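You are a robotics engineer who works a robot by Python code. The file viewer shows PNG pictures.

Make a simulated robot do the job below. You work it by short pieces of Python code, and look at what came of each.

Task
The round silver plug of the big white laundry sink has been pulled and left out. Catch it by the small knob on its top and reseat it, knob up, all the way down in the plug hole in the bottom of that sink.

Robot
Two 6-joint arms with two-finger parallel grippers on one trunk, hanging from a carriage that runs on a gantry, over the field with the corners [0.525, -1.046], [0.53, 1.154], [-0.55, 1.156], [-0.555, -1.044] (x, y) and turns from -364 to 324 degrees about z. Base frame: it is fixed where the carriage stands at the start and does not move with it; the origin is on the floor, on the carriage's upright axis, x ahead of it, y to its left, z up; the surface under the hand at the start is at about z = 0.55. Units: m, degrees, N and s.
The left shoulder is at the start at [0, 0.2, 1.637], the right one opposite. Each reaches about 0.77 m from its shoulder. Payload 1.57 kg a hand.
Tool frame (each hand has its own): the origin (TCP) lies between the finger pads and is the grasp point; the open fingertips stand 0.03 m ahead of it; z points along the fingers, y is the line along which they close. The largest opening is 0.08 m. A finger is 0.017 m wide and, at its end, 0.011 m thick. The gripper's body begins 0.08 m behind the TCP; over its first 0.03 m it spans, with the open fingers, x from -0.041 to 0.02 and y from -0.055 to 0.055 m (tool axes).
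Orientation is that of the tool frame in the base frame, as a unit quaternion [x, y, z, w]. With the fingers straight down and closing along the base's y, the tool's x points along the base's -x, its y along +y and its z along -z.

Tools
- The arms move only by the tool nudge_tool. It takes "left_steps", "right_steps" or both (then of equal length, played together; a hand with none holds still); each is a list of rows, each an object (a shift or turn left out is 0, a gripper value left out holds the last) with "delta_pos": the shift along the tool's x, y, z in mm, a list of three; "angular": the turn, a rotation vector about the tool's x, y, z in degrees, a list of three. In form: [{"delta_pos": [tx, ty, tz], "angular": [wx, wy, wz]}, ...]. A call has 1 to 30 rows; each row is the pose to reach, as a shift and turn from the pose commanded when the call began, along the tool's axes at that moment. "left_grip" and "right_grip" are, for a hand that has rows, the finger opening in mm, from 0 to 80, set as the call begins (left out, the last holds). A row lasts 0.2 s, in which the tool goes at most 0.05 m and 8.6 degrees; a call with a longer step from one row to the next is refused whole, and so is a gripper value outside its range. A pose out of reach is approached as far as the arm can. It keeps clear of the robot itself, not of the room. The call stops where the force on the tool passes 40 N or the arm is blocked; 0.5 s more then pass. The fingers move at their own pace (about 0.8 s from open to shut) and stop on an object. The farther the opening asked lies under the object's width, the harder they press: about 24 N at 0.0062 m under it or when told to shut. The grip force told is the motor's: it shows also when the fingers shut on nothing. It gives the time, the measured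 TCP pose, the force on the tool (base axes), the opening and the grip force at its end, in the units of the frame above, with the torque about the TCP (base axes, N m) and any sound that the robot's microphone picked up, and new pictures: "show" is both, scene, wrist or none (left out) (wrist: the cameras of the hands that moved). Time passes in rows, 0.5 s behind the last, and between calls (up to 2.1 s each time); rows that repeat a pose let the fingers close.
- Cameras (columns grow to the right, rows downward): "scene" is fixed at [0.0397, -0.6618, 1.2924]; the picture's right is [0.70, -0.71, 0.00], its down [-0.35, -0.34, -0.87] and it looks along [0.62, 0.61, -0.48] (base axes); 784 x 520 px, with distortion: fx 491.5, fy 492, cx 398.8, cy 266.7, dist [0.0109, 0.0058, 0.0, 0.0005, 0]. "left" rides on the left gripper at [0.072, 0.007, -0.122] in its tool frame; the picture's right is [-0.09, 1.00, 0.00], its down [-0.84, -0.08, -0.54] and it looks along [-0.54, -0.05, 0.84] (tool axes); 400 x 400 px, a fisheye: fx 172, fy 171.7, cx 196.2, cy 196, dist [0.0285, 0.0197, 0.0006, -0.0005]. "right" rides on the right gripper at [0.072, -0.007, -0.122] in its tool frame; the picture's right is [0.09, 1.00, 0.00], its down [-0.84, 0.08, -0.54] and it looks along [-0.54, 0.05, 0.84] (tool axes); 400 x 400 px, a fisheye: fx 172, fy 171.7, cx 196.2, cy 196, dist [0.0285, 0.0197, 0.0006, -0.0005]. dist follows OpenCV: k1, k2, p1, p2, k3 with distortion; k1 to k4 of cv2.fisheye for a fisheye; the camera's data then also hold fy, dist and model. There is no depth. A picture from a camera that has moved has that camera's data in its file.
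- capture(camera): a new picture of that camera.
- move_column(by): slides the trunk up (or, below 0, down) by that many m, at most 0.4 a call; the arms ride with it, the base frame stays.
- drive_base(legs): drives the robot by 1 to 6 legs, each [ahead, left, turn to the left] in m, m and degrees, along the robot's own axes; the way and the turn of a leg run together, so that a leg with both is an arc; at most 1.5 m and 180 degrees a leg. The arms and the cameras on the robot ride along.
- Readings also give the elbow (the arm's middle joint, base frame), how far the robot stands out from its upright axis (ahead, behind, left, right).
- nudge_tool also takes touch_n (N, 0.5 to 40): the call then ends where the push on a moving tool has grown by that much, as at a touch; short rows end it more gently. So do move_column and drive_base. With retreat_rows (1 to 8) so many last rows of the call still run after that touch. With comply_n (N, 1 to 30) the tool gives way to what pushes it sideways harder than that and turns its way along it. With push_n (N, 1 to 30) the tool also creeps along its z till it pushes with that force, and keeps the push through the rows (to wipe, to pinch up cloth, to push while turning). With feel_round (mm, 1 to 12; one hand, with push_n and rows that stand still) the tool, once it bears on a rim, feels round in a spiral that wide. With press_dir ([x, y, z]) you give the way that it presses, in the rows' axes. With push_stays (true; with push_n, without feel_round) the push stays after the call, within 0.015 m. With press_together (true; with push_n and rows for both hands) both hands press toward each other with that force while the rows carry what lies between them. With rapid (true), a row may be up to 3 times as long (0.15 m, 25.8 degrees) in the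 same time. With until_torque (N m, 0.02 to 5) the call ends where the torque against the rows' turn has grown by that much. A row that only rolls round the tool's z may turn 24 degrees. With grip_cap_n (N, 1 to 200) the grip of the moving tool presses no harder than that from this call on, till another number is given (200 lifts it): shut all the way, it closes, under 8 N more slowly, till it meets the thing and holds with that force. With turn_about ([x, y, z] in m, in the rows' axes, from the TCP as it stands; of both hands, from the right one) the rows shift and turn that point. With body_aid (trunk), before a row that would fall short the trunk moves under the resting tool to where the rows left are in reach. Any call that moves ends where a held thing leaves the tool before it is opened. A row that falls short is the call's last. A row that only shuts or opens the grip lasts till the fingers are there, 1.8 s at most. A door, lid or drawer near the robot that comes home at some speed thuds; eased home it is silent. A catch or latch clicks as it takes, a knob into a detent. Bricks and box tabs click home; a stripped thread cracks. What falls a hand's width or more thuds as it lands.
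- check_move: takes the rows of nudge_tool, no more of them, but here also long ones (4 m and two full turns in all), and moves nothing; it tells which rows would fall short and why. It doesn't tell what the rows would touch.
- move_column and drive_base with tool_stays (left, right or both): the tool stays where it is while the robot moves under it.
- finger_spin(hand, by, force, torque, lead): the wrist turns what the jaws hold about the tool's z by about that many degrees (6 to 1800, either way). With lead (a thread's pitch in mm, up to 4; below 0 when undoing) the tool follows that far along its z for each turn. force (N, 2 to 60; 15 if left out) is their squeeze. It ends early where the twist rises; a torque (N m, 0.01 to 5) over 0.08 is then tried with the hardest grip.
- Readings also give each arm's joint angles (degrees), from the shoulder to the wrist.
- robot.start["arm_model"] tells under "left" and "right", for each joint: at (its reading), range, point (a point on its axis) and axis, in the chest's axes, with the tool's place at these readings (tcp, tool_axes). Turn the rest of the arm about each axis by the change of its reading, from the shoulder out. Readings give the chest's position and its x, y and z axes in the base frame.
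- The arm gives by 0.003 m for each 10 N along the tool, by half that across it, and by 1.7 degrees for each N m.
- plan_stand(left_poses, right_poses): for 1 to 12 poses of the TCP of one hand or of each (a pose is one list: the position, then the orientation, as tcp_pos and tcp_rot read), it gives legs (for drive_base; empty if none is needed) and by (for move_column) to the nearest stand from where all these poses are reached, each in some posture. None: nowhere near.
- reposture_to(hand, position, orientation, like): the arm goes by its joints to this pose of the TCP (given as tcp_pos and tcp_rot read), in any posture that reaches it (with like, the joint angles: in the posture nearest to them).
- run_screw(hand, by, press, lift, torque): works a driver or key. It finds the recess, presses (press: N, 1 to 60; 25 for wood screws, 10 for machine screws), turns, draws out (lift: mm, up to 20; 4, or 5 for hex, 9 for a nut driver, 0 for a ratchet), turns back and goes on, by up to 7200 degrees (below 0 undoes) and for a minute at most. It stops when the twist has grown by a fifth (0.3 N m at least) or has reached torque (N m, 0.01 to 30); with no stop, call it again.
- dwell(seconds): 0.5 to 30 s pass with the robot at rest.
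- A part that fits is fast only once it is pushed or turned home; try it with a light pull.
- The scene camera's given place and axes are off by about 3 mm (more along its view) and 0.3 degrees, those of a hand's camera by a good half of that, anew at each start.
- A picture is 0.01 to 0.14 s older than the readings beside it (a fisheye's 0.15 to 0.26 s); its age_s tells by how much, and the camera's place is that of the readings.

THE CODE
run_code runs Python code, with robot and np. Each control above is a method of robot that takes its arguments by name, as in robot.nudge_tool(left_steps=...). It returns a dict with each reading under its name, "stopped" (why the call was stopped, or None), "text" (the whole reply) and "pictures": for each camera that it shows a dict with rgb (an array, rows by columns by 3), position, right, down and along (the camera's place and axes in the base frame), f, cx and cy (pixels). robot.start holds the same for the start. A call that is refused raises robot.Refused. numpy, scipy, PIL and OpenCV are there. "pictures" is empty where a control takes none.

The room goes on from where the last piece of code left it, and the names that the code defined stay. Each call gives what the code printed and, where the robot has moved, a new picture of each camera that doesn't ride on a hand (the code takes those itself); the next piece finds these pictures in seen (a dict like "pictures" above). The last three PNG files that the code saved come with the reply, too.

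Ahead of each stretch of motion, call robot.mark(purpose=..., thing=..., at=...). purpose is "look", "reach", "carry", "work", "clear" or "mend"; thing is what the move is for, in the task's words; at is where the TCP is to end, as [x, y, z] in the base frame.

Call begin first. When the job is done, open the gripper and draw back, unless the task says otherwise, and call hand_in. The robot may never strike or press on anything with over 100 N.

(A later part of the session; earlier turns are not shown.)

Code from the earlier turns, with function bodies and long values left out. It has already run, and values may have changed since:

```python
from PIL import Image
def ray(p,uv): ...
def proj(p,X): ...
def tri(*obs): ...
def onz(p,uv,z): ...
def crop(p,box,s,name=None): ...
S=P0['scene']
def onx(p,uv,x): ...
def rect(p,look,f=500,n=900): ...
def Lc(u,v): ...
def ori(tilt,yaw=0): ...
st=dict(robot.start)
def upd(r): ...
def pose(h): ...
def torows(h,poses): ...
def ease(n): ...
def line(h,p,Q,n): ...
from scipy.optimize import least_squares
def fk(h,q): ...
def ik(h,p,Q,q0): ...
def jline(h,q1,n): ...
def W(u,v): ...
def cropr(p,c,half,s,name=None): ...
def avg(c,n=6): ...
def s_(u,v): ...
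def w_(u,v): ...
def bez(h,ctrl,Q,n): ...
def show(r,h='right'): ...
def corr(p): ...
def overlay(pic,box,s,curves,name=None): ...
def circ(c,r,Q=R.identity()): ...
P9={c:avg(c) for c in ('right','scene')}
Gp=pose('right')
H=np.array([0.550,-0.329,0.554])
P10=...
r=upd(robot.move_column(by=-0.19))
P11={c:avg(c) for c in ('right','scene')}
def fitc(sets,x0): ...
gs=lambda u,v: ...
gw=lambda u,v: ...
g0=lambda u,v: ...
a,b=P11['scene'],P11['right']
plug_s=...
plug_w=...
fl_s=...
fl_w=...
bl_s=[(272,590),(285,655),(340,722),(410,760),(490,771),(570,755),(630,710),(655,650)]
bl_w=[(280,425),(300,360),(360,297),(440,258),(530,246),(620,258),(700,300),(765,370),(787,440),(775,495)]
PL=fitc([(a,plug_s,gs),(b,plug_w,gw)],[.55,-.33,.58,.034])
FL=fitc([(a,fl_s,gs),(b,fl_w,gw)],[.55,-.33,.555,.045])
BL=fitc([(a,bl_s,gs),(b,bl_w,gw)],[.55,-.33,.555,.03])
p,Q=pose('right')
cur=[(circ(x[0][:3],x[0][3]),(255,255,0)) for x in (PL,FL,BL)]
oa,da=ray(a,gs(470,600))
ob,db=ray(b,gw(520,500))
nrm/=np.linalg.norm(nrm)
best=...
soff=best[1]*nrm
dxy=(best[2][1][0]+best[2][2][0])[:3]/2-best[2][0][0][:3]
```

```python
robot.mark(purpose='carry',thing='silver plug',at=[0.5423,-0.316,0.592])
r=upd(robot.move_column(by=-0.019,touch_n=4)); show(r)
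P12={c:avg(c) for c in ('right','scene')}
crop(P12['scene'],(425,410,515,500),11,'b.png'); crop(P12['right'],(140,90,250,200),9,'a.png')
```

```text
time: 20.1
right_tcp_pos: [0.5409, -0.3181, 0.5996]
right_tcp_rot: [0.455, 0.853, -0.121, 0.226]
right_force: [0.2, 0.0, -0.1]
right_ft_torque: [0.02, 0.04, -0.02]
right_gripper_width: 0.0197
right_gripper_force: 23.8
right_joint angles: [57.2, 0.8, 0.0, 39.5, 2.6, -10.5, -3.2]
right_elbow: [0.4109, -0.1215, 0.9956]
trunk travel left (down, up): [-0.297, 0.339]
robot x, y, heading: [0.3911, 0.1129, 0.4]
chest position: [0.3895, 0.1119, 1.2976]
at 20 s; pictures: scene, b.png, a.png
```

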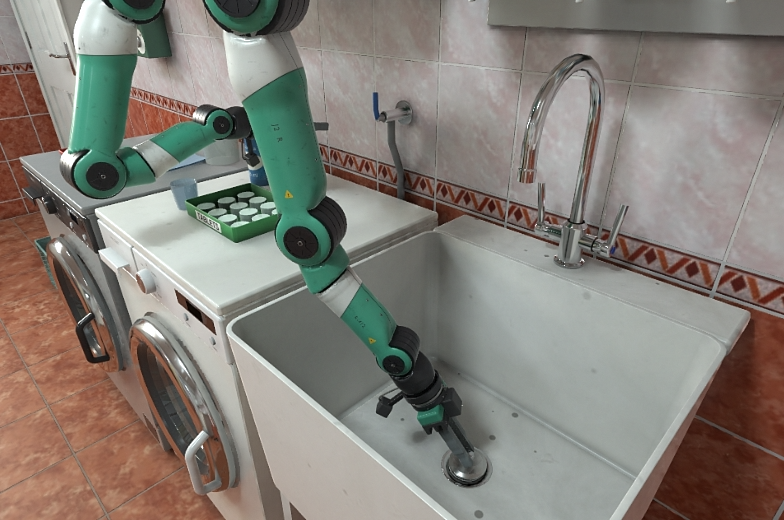

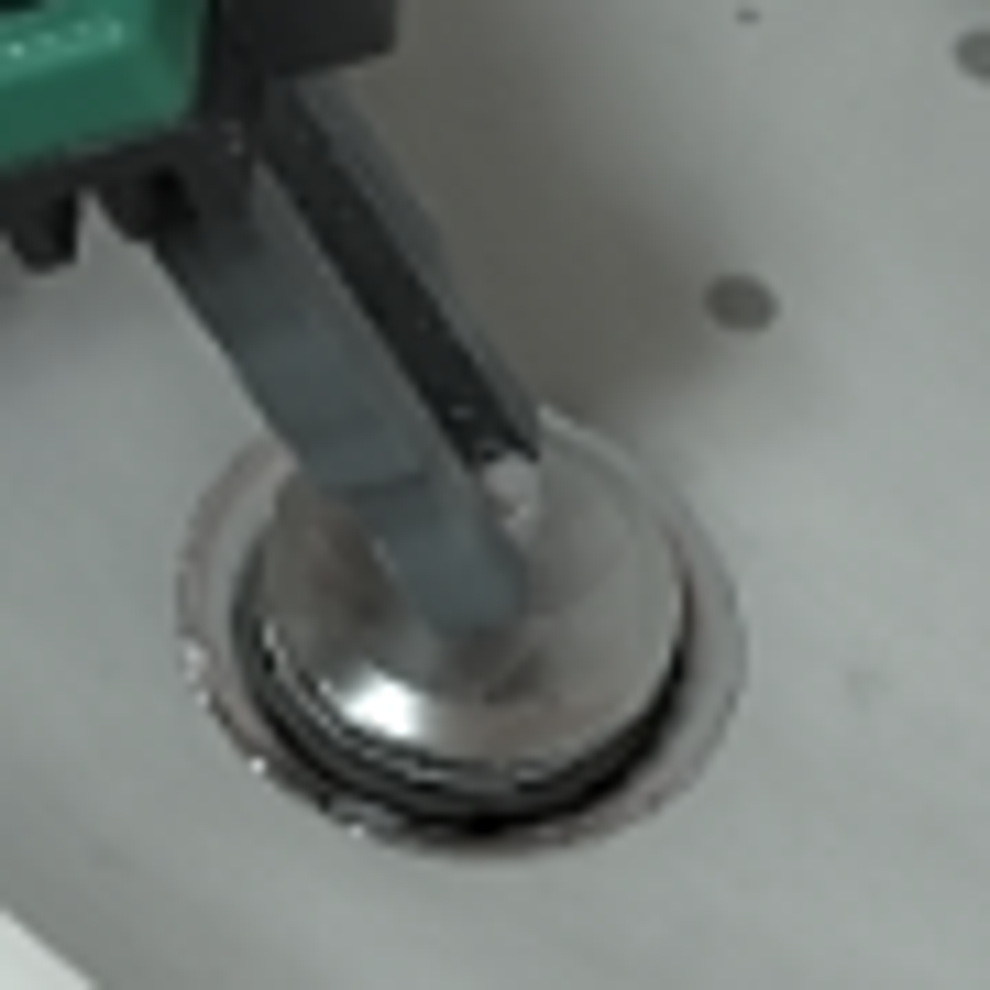

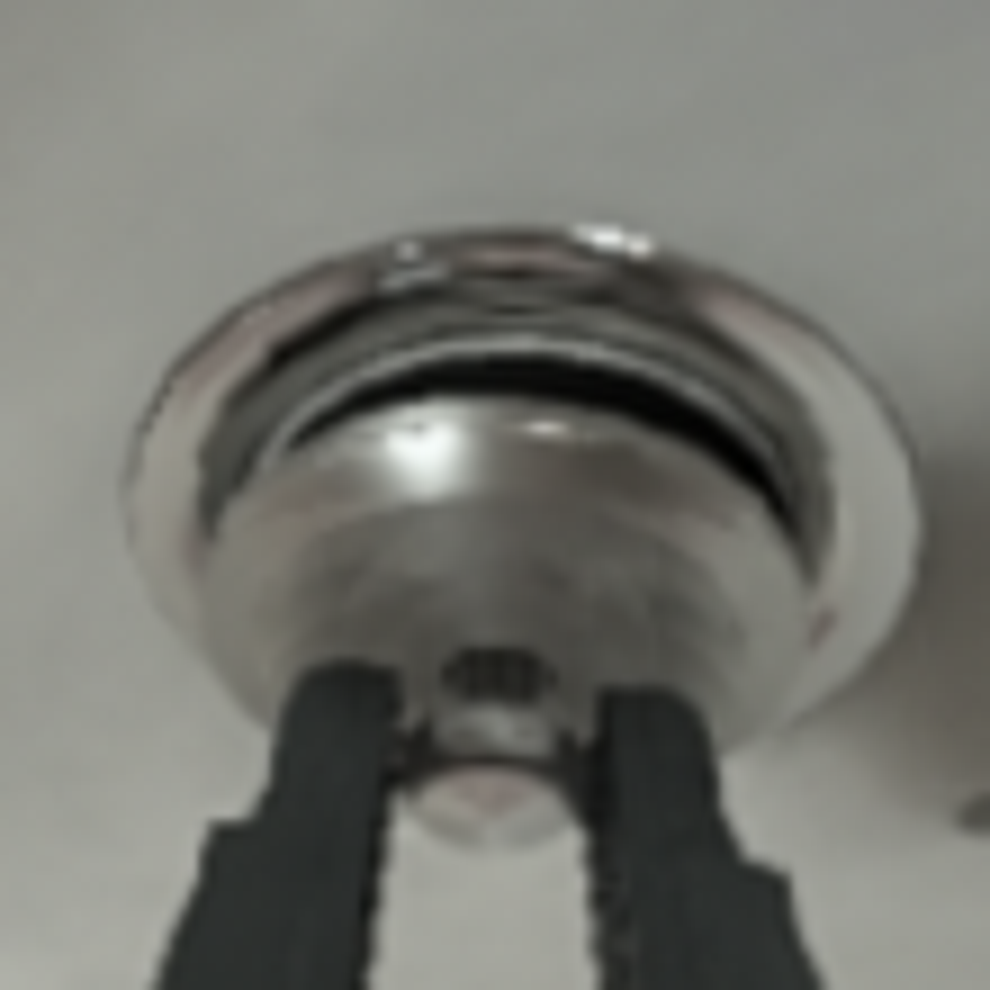

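```python
p,Q=pose('right')
ps=[(p+[dxy[0]*f,dxy[1]*f,-dz/1000],Q) for f,dz in ((.6,.7),(1,2),(1,3.5),(1,5),(1,6.3),(1,7.5),(1,8.7),(1,10),(1,11),(1,12),(1,13))]
robot.mark(purpose='work',thing='silver plug into the plug hole',at=(p+[dxy[0],dxy[1],-0.008]).round(4).tolist())
r=upd(robot.nudge_tool(right_steps=torows('right',ps),touch_n=10)); show(r)
P13={c:avg(c) for c in ('right','scene')}
crop(P13['scene'],(425,410,515,500),11,'b.png'); crop(P13['right'],(140,90,250,200),9,'a.png')
```

```text
time: 22.6
right_tcp_pos: [0.5431, -0.3163, 0.5911]
right_tcp_rot: [0.455, 0.853, -0.121, 0.226]
right_force: [0.3, -0.2, -1.1]
right_ft_torque: [-0.01, 0.04, 0.01]
right_gripper_width: 0.0197
right_gripper_force: 23.8
right_joint angles: [56.8, 4.4, 0.0, 30.5, 3.0, -5.1, -3.3]
right_elbow: [0.4229, -0.1314, 1.0018]
trunk travel left (down, up): [-0.298, 0.338]
robot x, y, heading: [0.3912, 0.1128, 0.4]
chest position: [0.3896, 0.1118, 1.2974]
stopped in row 10 (right hand): the force on the tool changed by as much as was asked; the commanded pose now lies on the row's line, as far along as the tool got
at 23 s; pictures: scene, b.png, a.png
```

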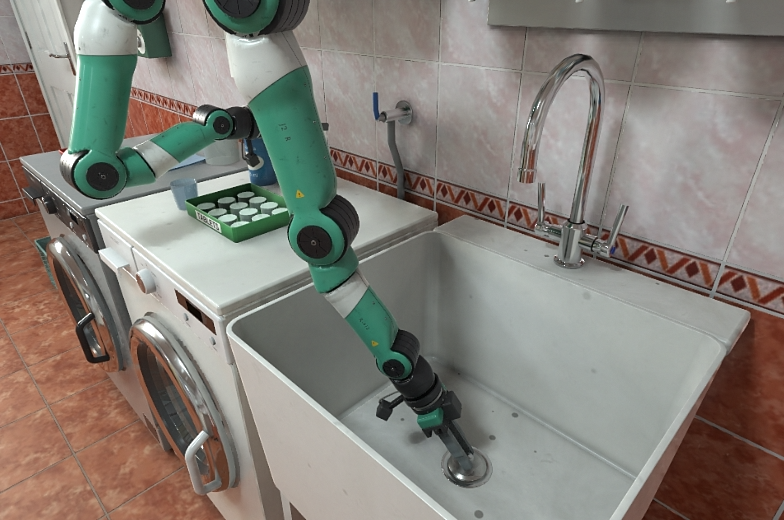

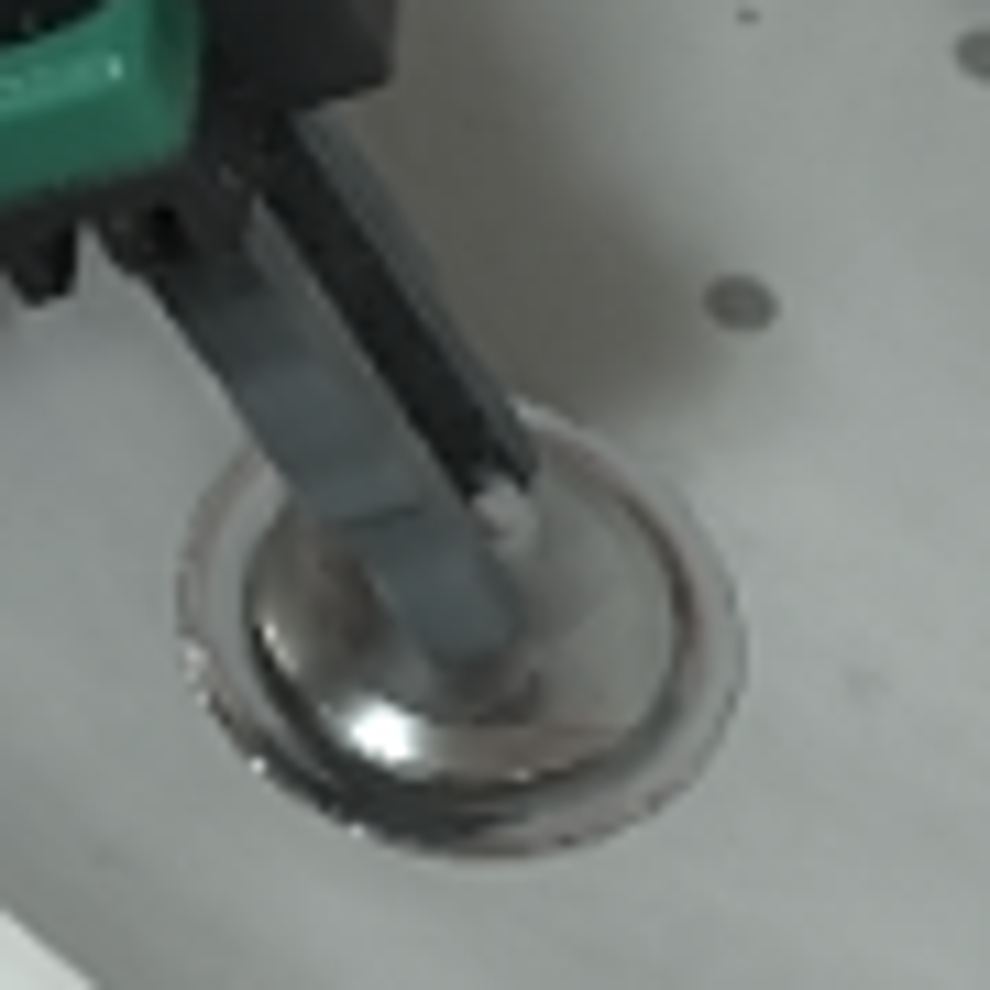

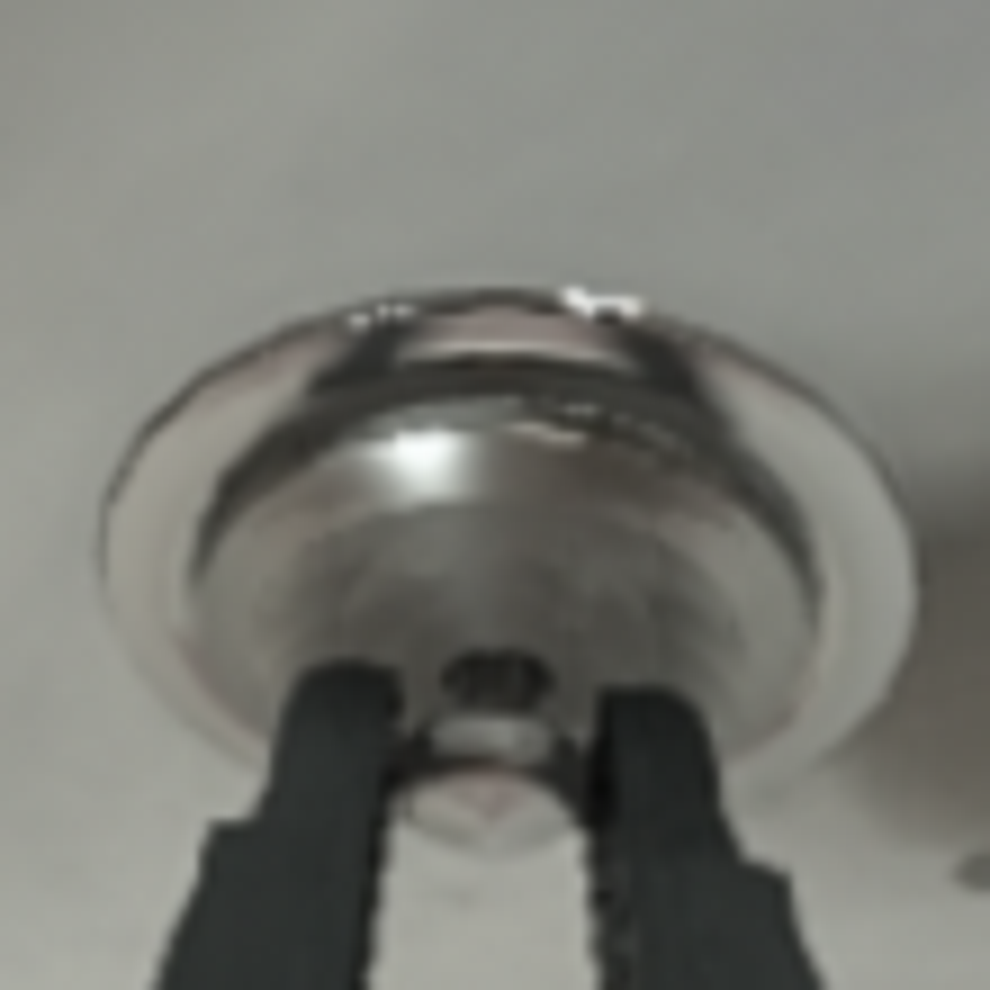

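```python
p,Q=pose('right')
r=upd(robot.nudge_tool(right_steps=[dict(delta_pos=[0,0,0])]*5,push_n=18,press_dir=Q.inv().apply([0,0,-1]).round(4).tolist())); show(r)
P14={c:avg(c) for c in ('right','scene')}
crop(P14['scene'],(425,410,515,500),11,'b.png'); crop(P14['right'],(140,90,250,200),9,'a.png')
```

```text
time: 23.5
right_tcp_pos: [0.5431, -0.3173, 0.589]
right_tcp_rot: [0.453, 0.853, -0.123, 0.23]
right_force: [-1.7, 4.2, 14.1]
right_ft_torque: [-0.07, -0.06, -0.01]
right_gripper_width: 0.0197
right_gripper_force: 23.6
right_joint angles: [56.6, 7.2, 0.0, 23.7, 3.6, -0.7, -3.9]
right_elbow: [0.4296, -0.1486, 1.0]
right hand out of reach, approached as far as the arm can: row 1 (row 1: the arm is stretched; short by 0.0 m and 0.0 degrees)
trunk travel left (down, up): [-0.298, 0.338]
robot x, y, heading: [0.3911, 0.1129, 0.4]
chest position: [0.3895, 0.1118, 1.2977]
at 23 s; pictures: scene, b.png, a.png
```

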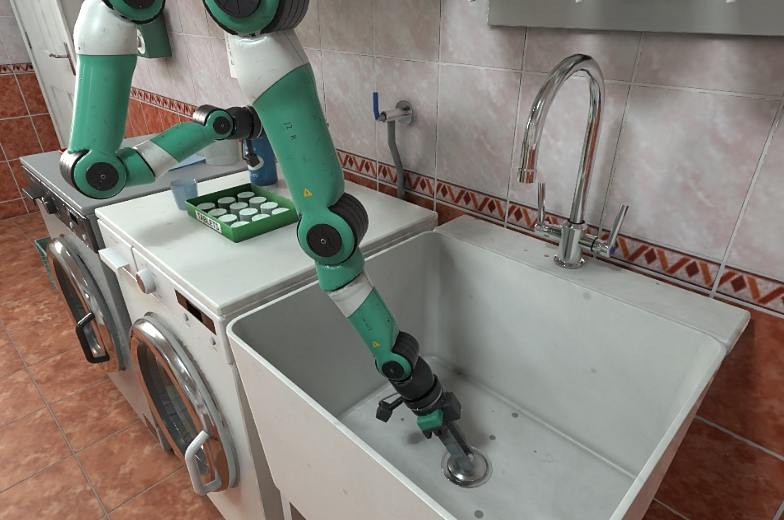

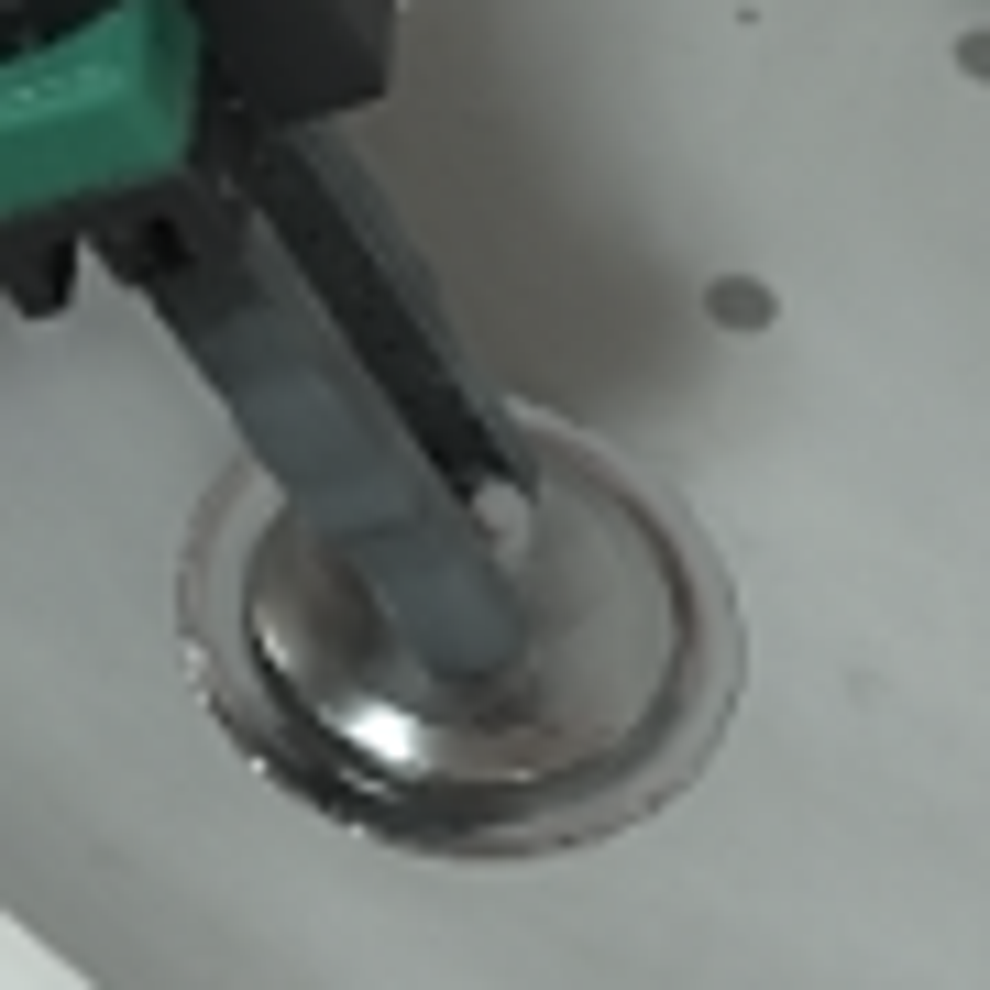

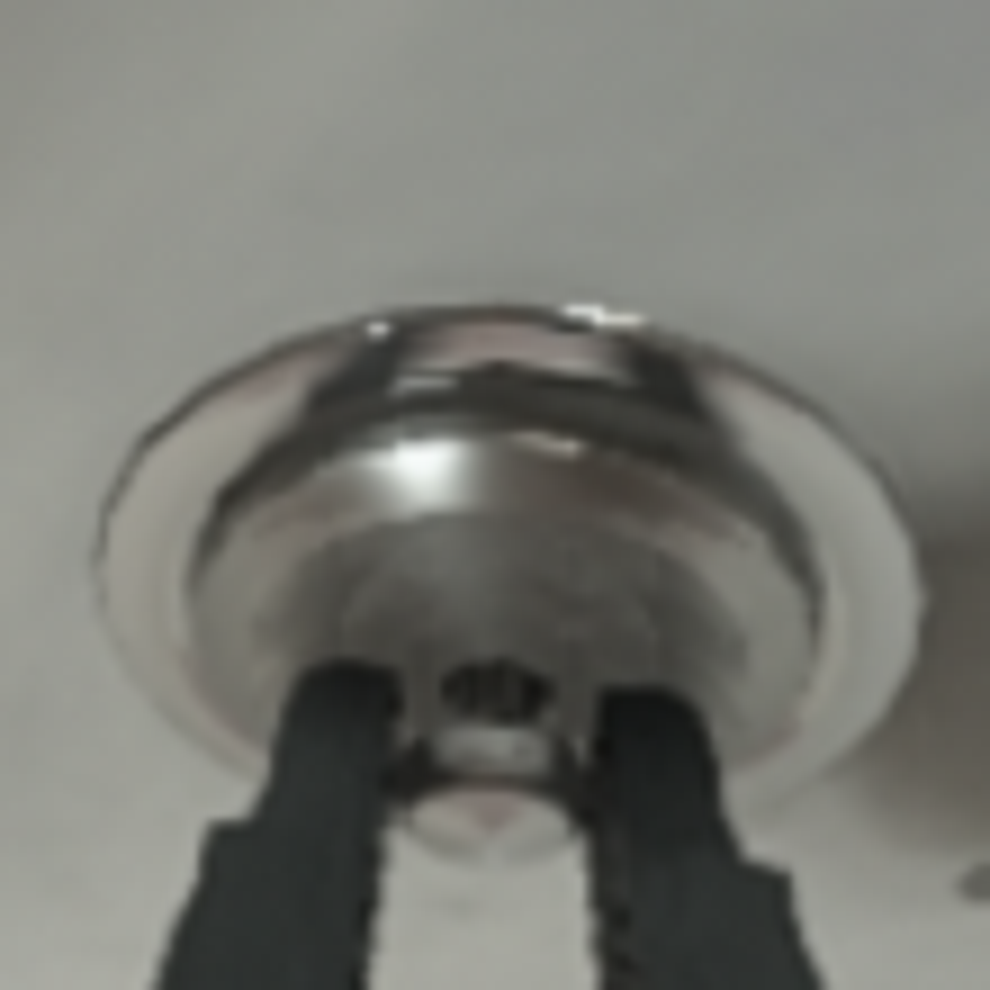

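```python
p,Q=pose('right')
E=np.array([0.535,-0.305,0.73])
ps=[(p+[0,0,0.002],Q),(p+[0,0,0.003],Q)]+[(a_+[0,0,0.003],b_) for a_,b_ in bez('right',[p+[0,0,0.06],E],Q,8)]
rows=torows('right',ps)
c=robot.check_move(right_steps=rows)['text'];print(c)
q,e=ik('right',E-np.array(st['chest position']),Q,[56,-10,0,80,0,-40,0]);print(q.round(1),(fk('right',q)[2]+st['chest position']).round(3))
if 'every row' in c:
    robot.mark(purpose='clear',thing='silver plug',at=(E+[0,0,0.003]).tolist())
    r=upd(robot.nudge_tool(right_steps=rows,right_grip=50)); show(r)
    P15={c:avg(c) for c in ('right','scene')}
    crop(P15['scene'],(425,420,515,510),11,'b.png'); print(cropr(P15['right'],proj(P15['right'],H)[0],40,12,'a.png')[1])
```

```text
every row is in reach
[ 56.2 -20.7   0.   99.6   0.1 -48.6  -0.3] [[ 0.39  -0.088  1.393]
 [ 0.39  -0.088  1.298]
 [ 0.372 -0.061  1.213]
 [ 0.347 -0.025  1.003]
 [ 0.385 -0.081  0.955]
 [ 0.472 -0.211  0.924]
 [ 0.492 -0.24   0.864]]
time: 25.9
right_tcp_pos: [0.5348, -0.3044, 0.7309]
right_tcp_rot: [0.453, 0.854, -0.122, 0.226]
right_force: [0.3, 0.0, 0.2]
right_ft_torque: [0.01, -0.01, -0.01]
right_gripper_width: 0.0498
right_gripper_force: 0.1
right_joint angles: [57.0, -20.5, 0.0, 100.0, 0.2, -49.8, -0.8]
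right_elbow: [0.3454, -0.0239, 0.9993]
trunk travel left (down, up): [-0.297, 0.339]
robot x, y, heading: [0.3911, 0.1129, 0.4]
chest position: [0.3895, 0.1119, 1.2975]
(161, 62, 241, 142)
at 26 s; pictures: scene, b.png, a.png
```

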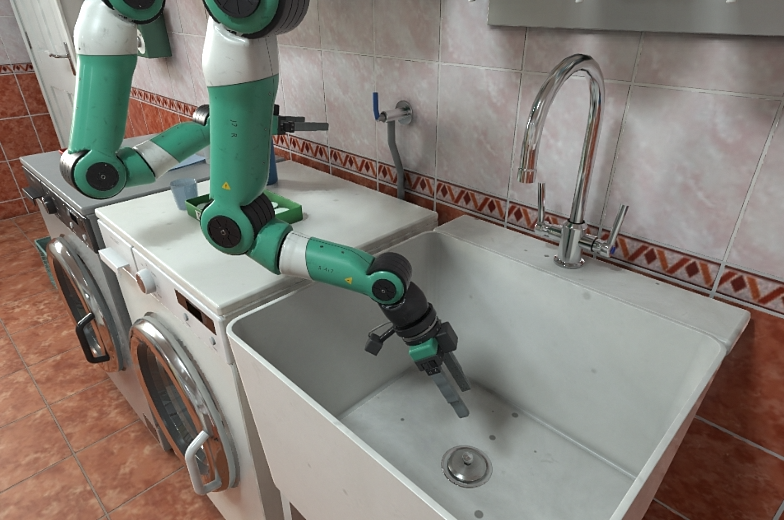

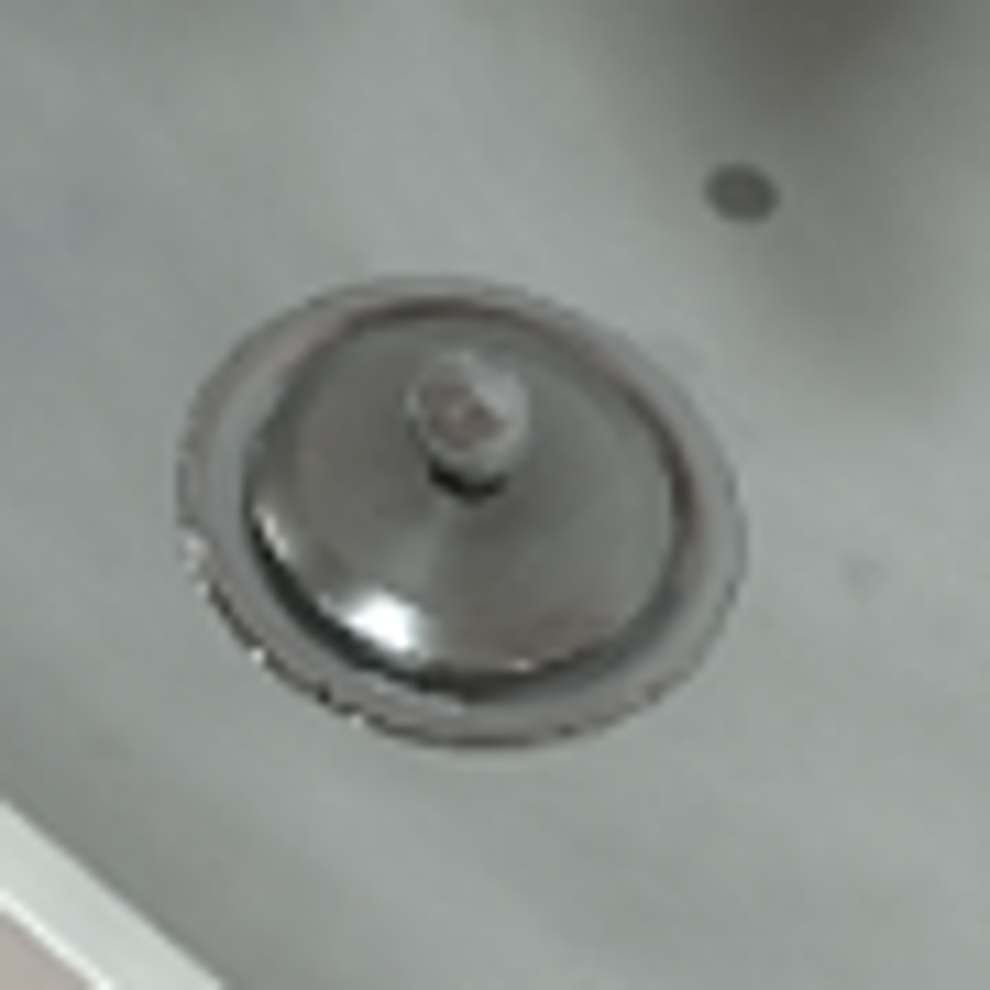

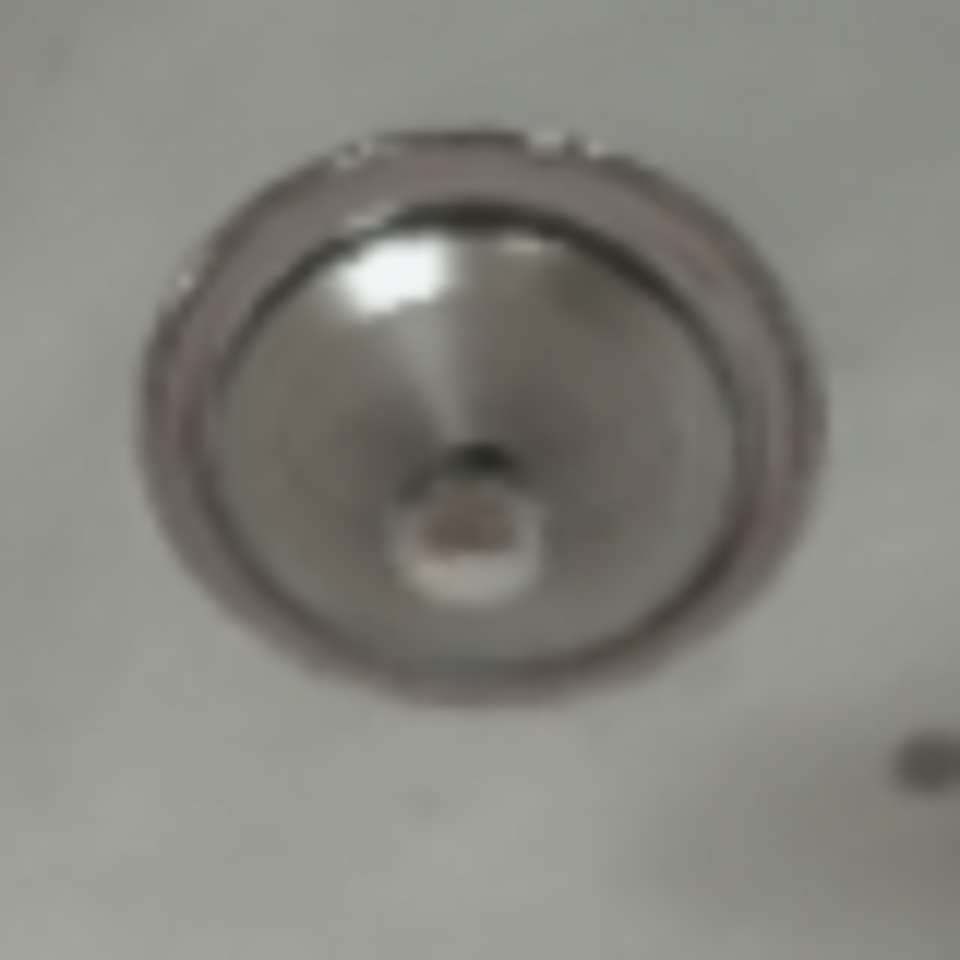

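```python
a=dict(P15['scene']);a['position']=a['position']+soff;b=P15['right']
gs2=lambda u,v:(425+u/11-.5,420+v/11-.5); gw2=lambda u,v:(161+u/12-.5,62+v/12-.5)
pl=fitc([(a,[(252,480),(285,390),(350,330),(440,312),(540,335),(620,395),(672,480),(668,570),(615,640),(520,677),(430,670),(340,630),(275,560)],gs2),(b,[(208,430),(245,325),(330,252),(470,222),(600,255),(700,340),(740,450),(705,560),(610,640),(480,668),(350,640),(250,550)],gw2)],[.55,-.33,.555,.034])
fl=fitc([(a,[(176,485),(205,385),(290,305),(410,273),(540,292),(660,365),(735,470),(745,570),(690,670),(580,733),(470,747),(340,720),(230,640)],gs2),(b,[(135,420),(175,285),(290,178),(470,128),(650,165),(780,275),(828,430),(780,570),(660,670),(490,708),(320,675),(185,565)],gw2)],[.55,-.33,.55,.046])
print(pl,fl,(pl[0]-fl[0])[:3])
Image.fromarray(np.hstack([np.array(crop(x,(130,60,784,300),1)) for x in (P9['scene'],P15['scene'])])).save('a.png')
Image.fromarray(robot.capture(camera='left')['pictures']['left']['rgb'][::-1,::-1]).resize((800,800),Image.BICUBIC).save('b.png')
```

```text
(array([ 0.5481, -0.3276,  0.5541,  0.0347]), np.float64(0.9)) (array([ 0.5484, -0.3266,  0.5505,  0.0459]), np.float64(0.83)) [-0.0003 -0.001   0.0036]
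at 26 s; pictures: a.png, b.png
```

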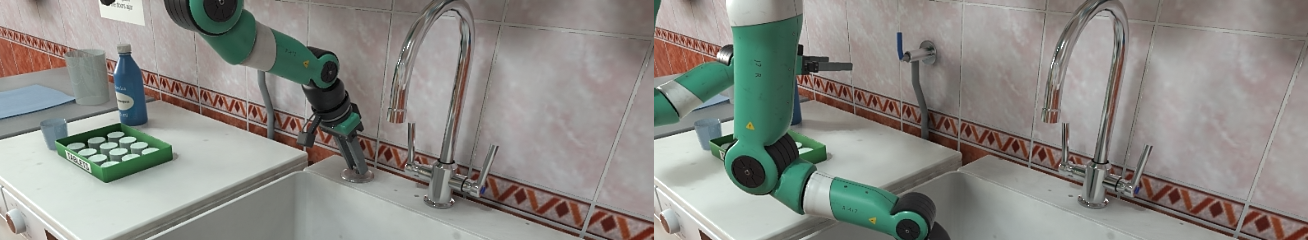

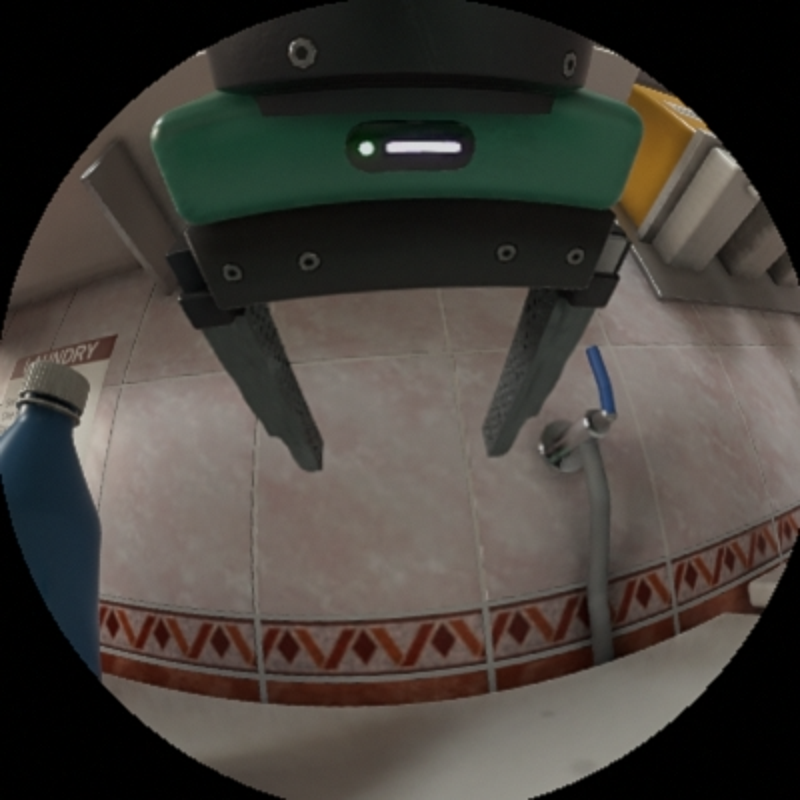

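Request:
hand_in()

```text
Handed in.
```

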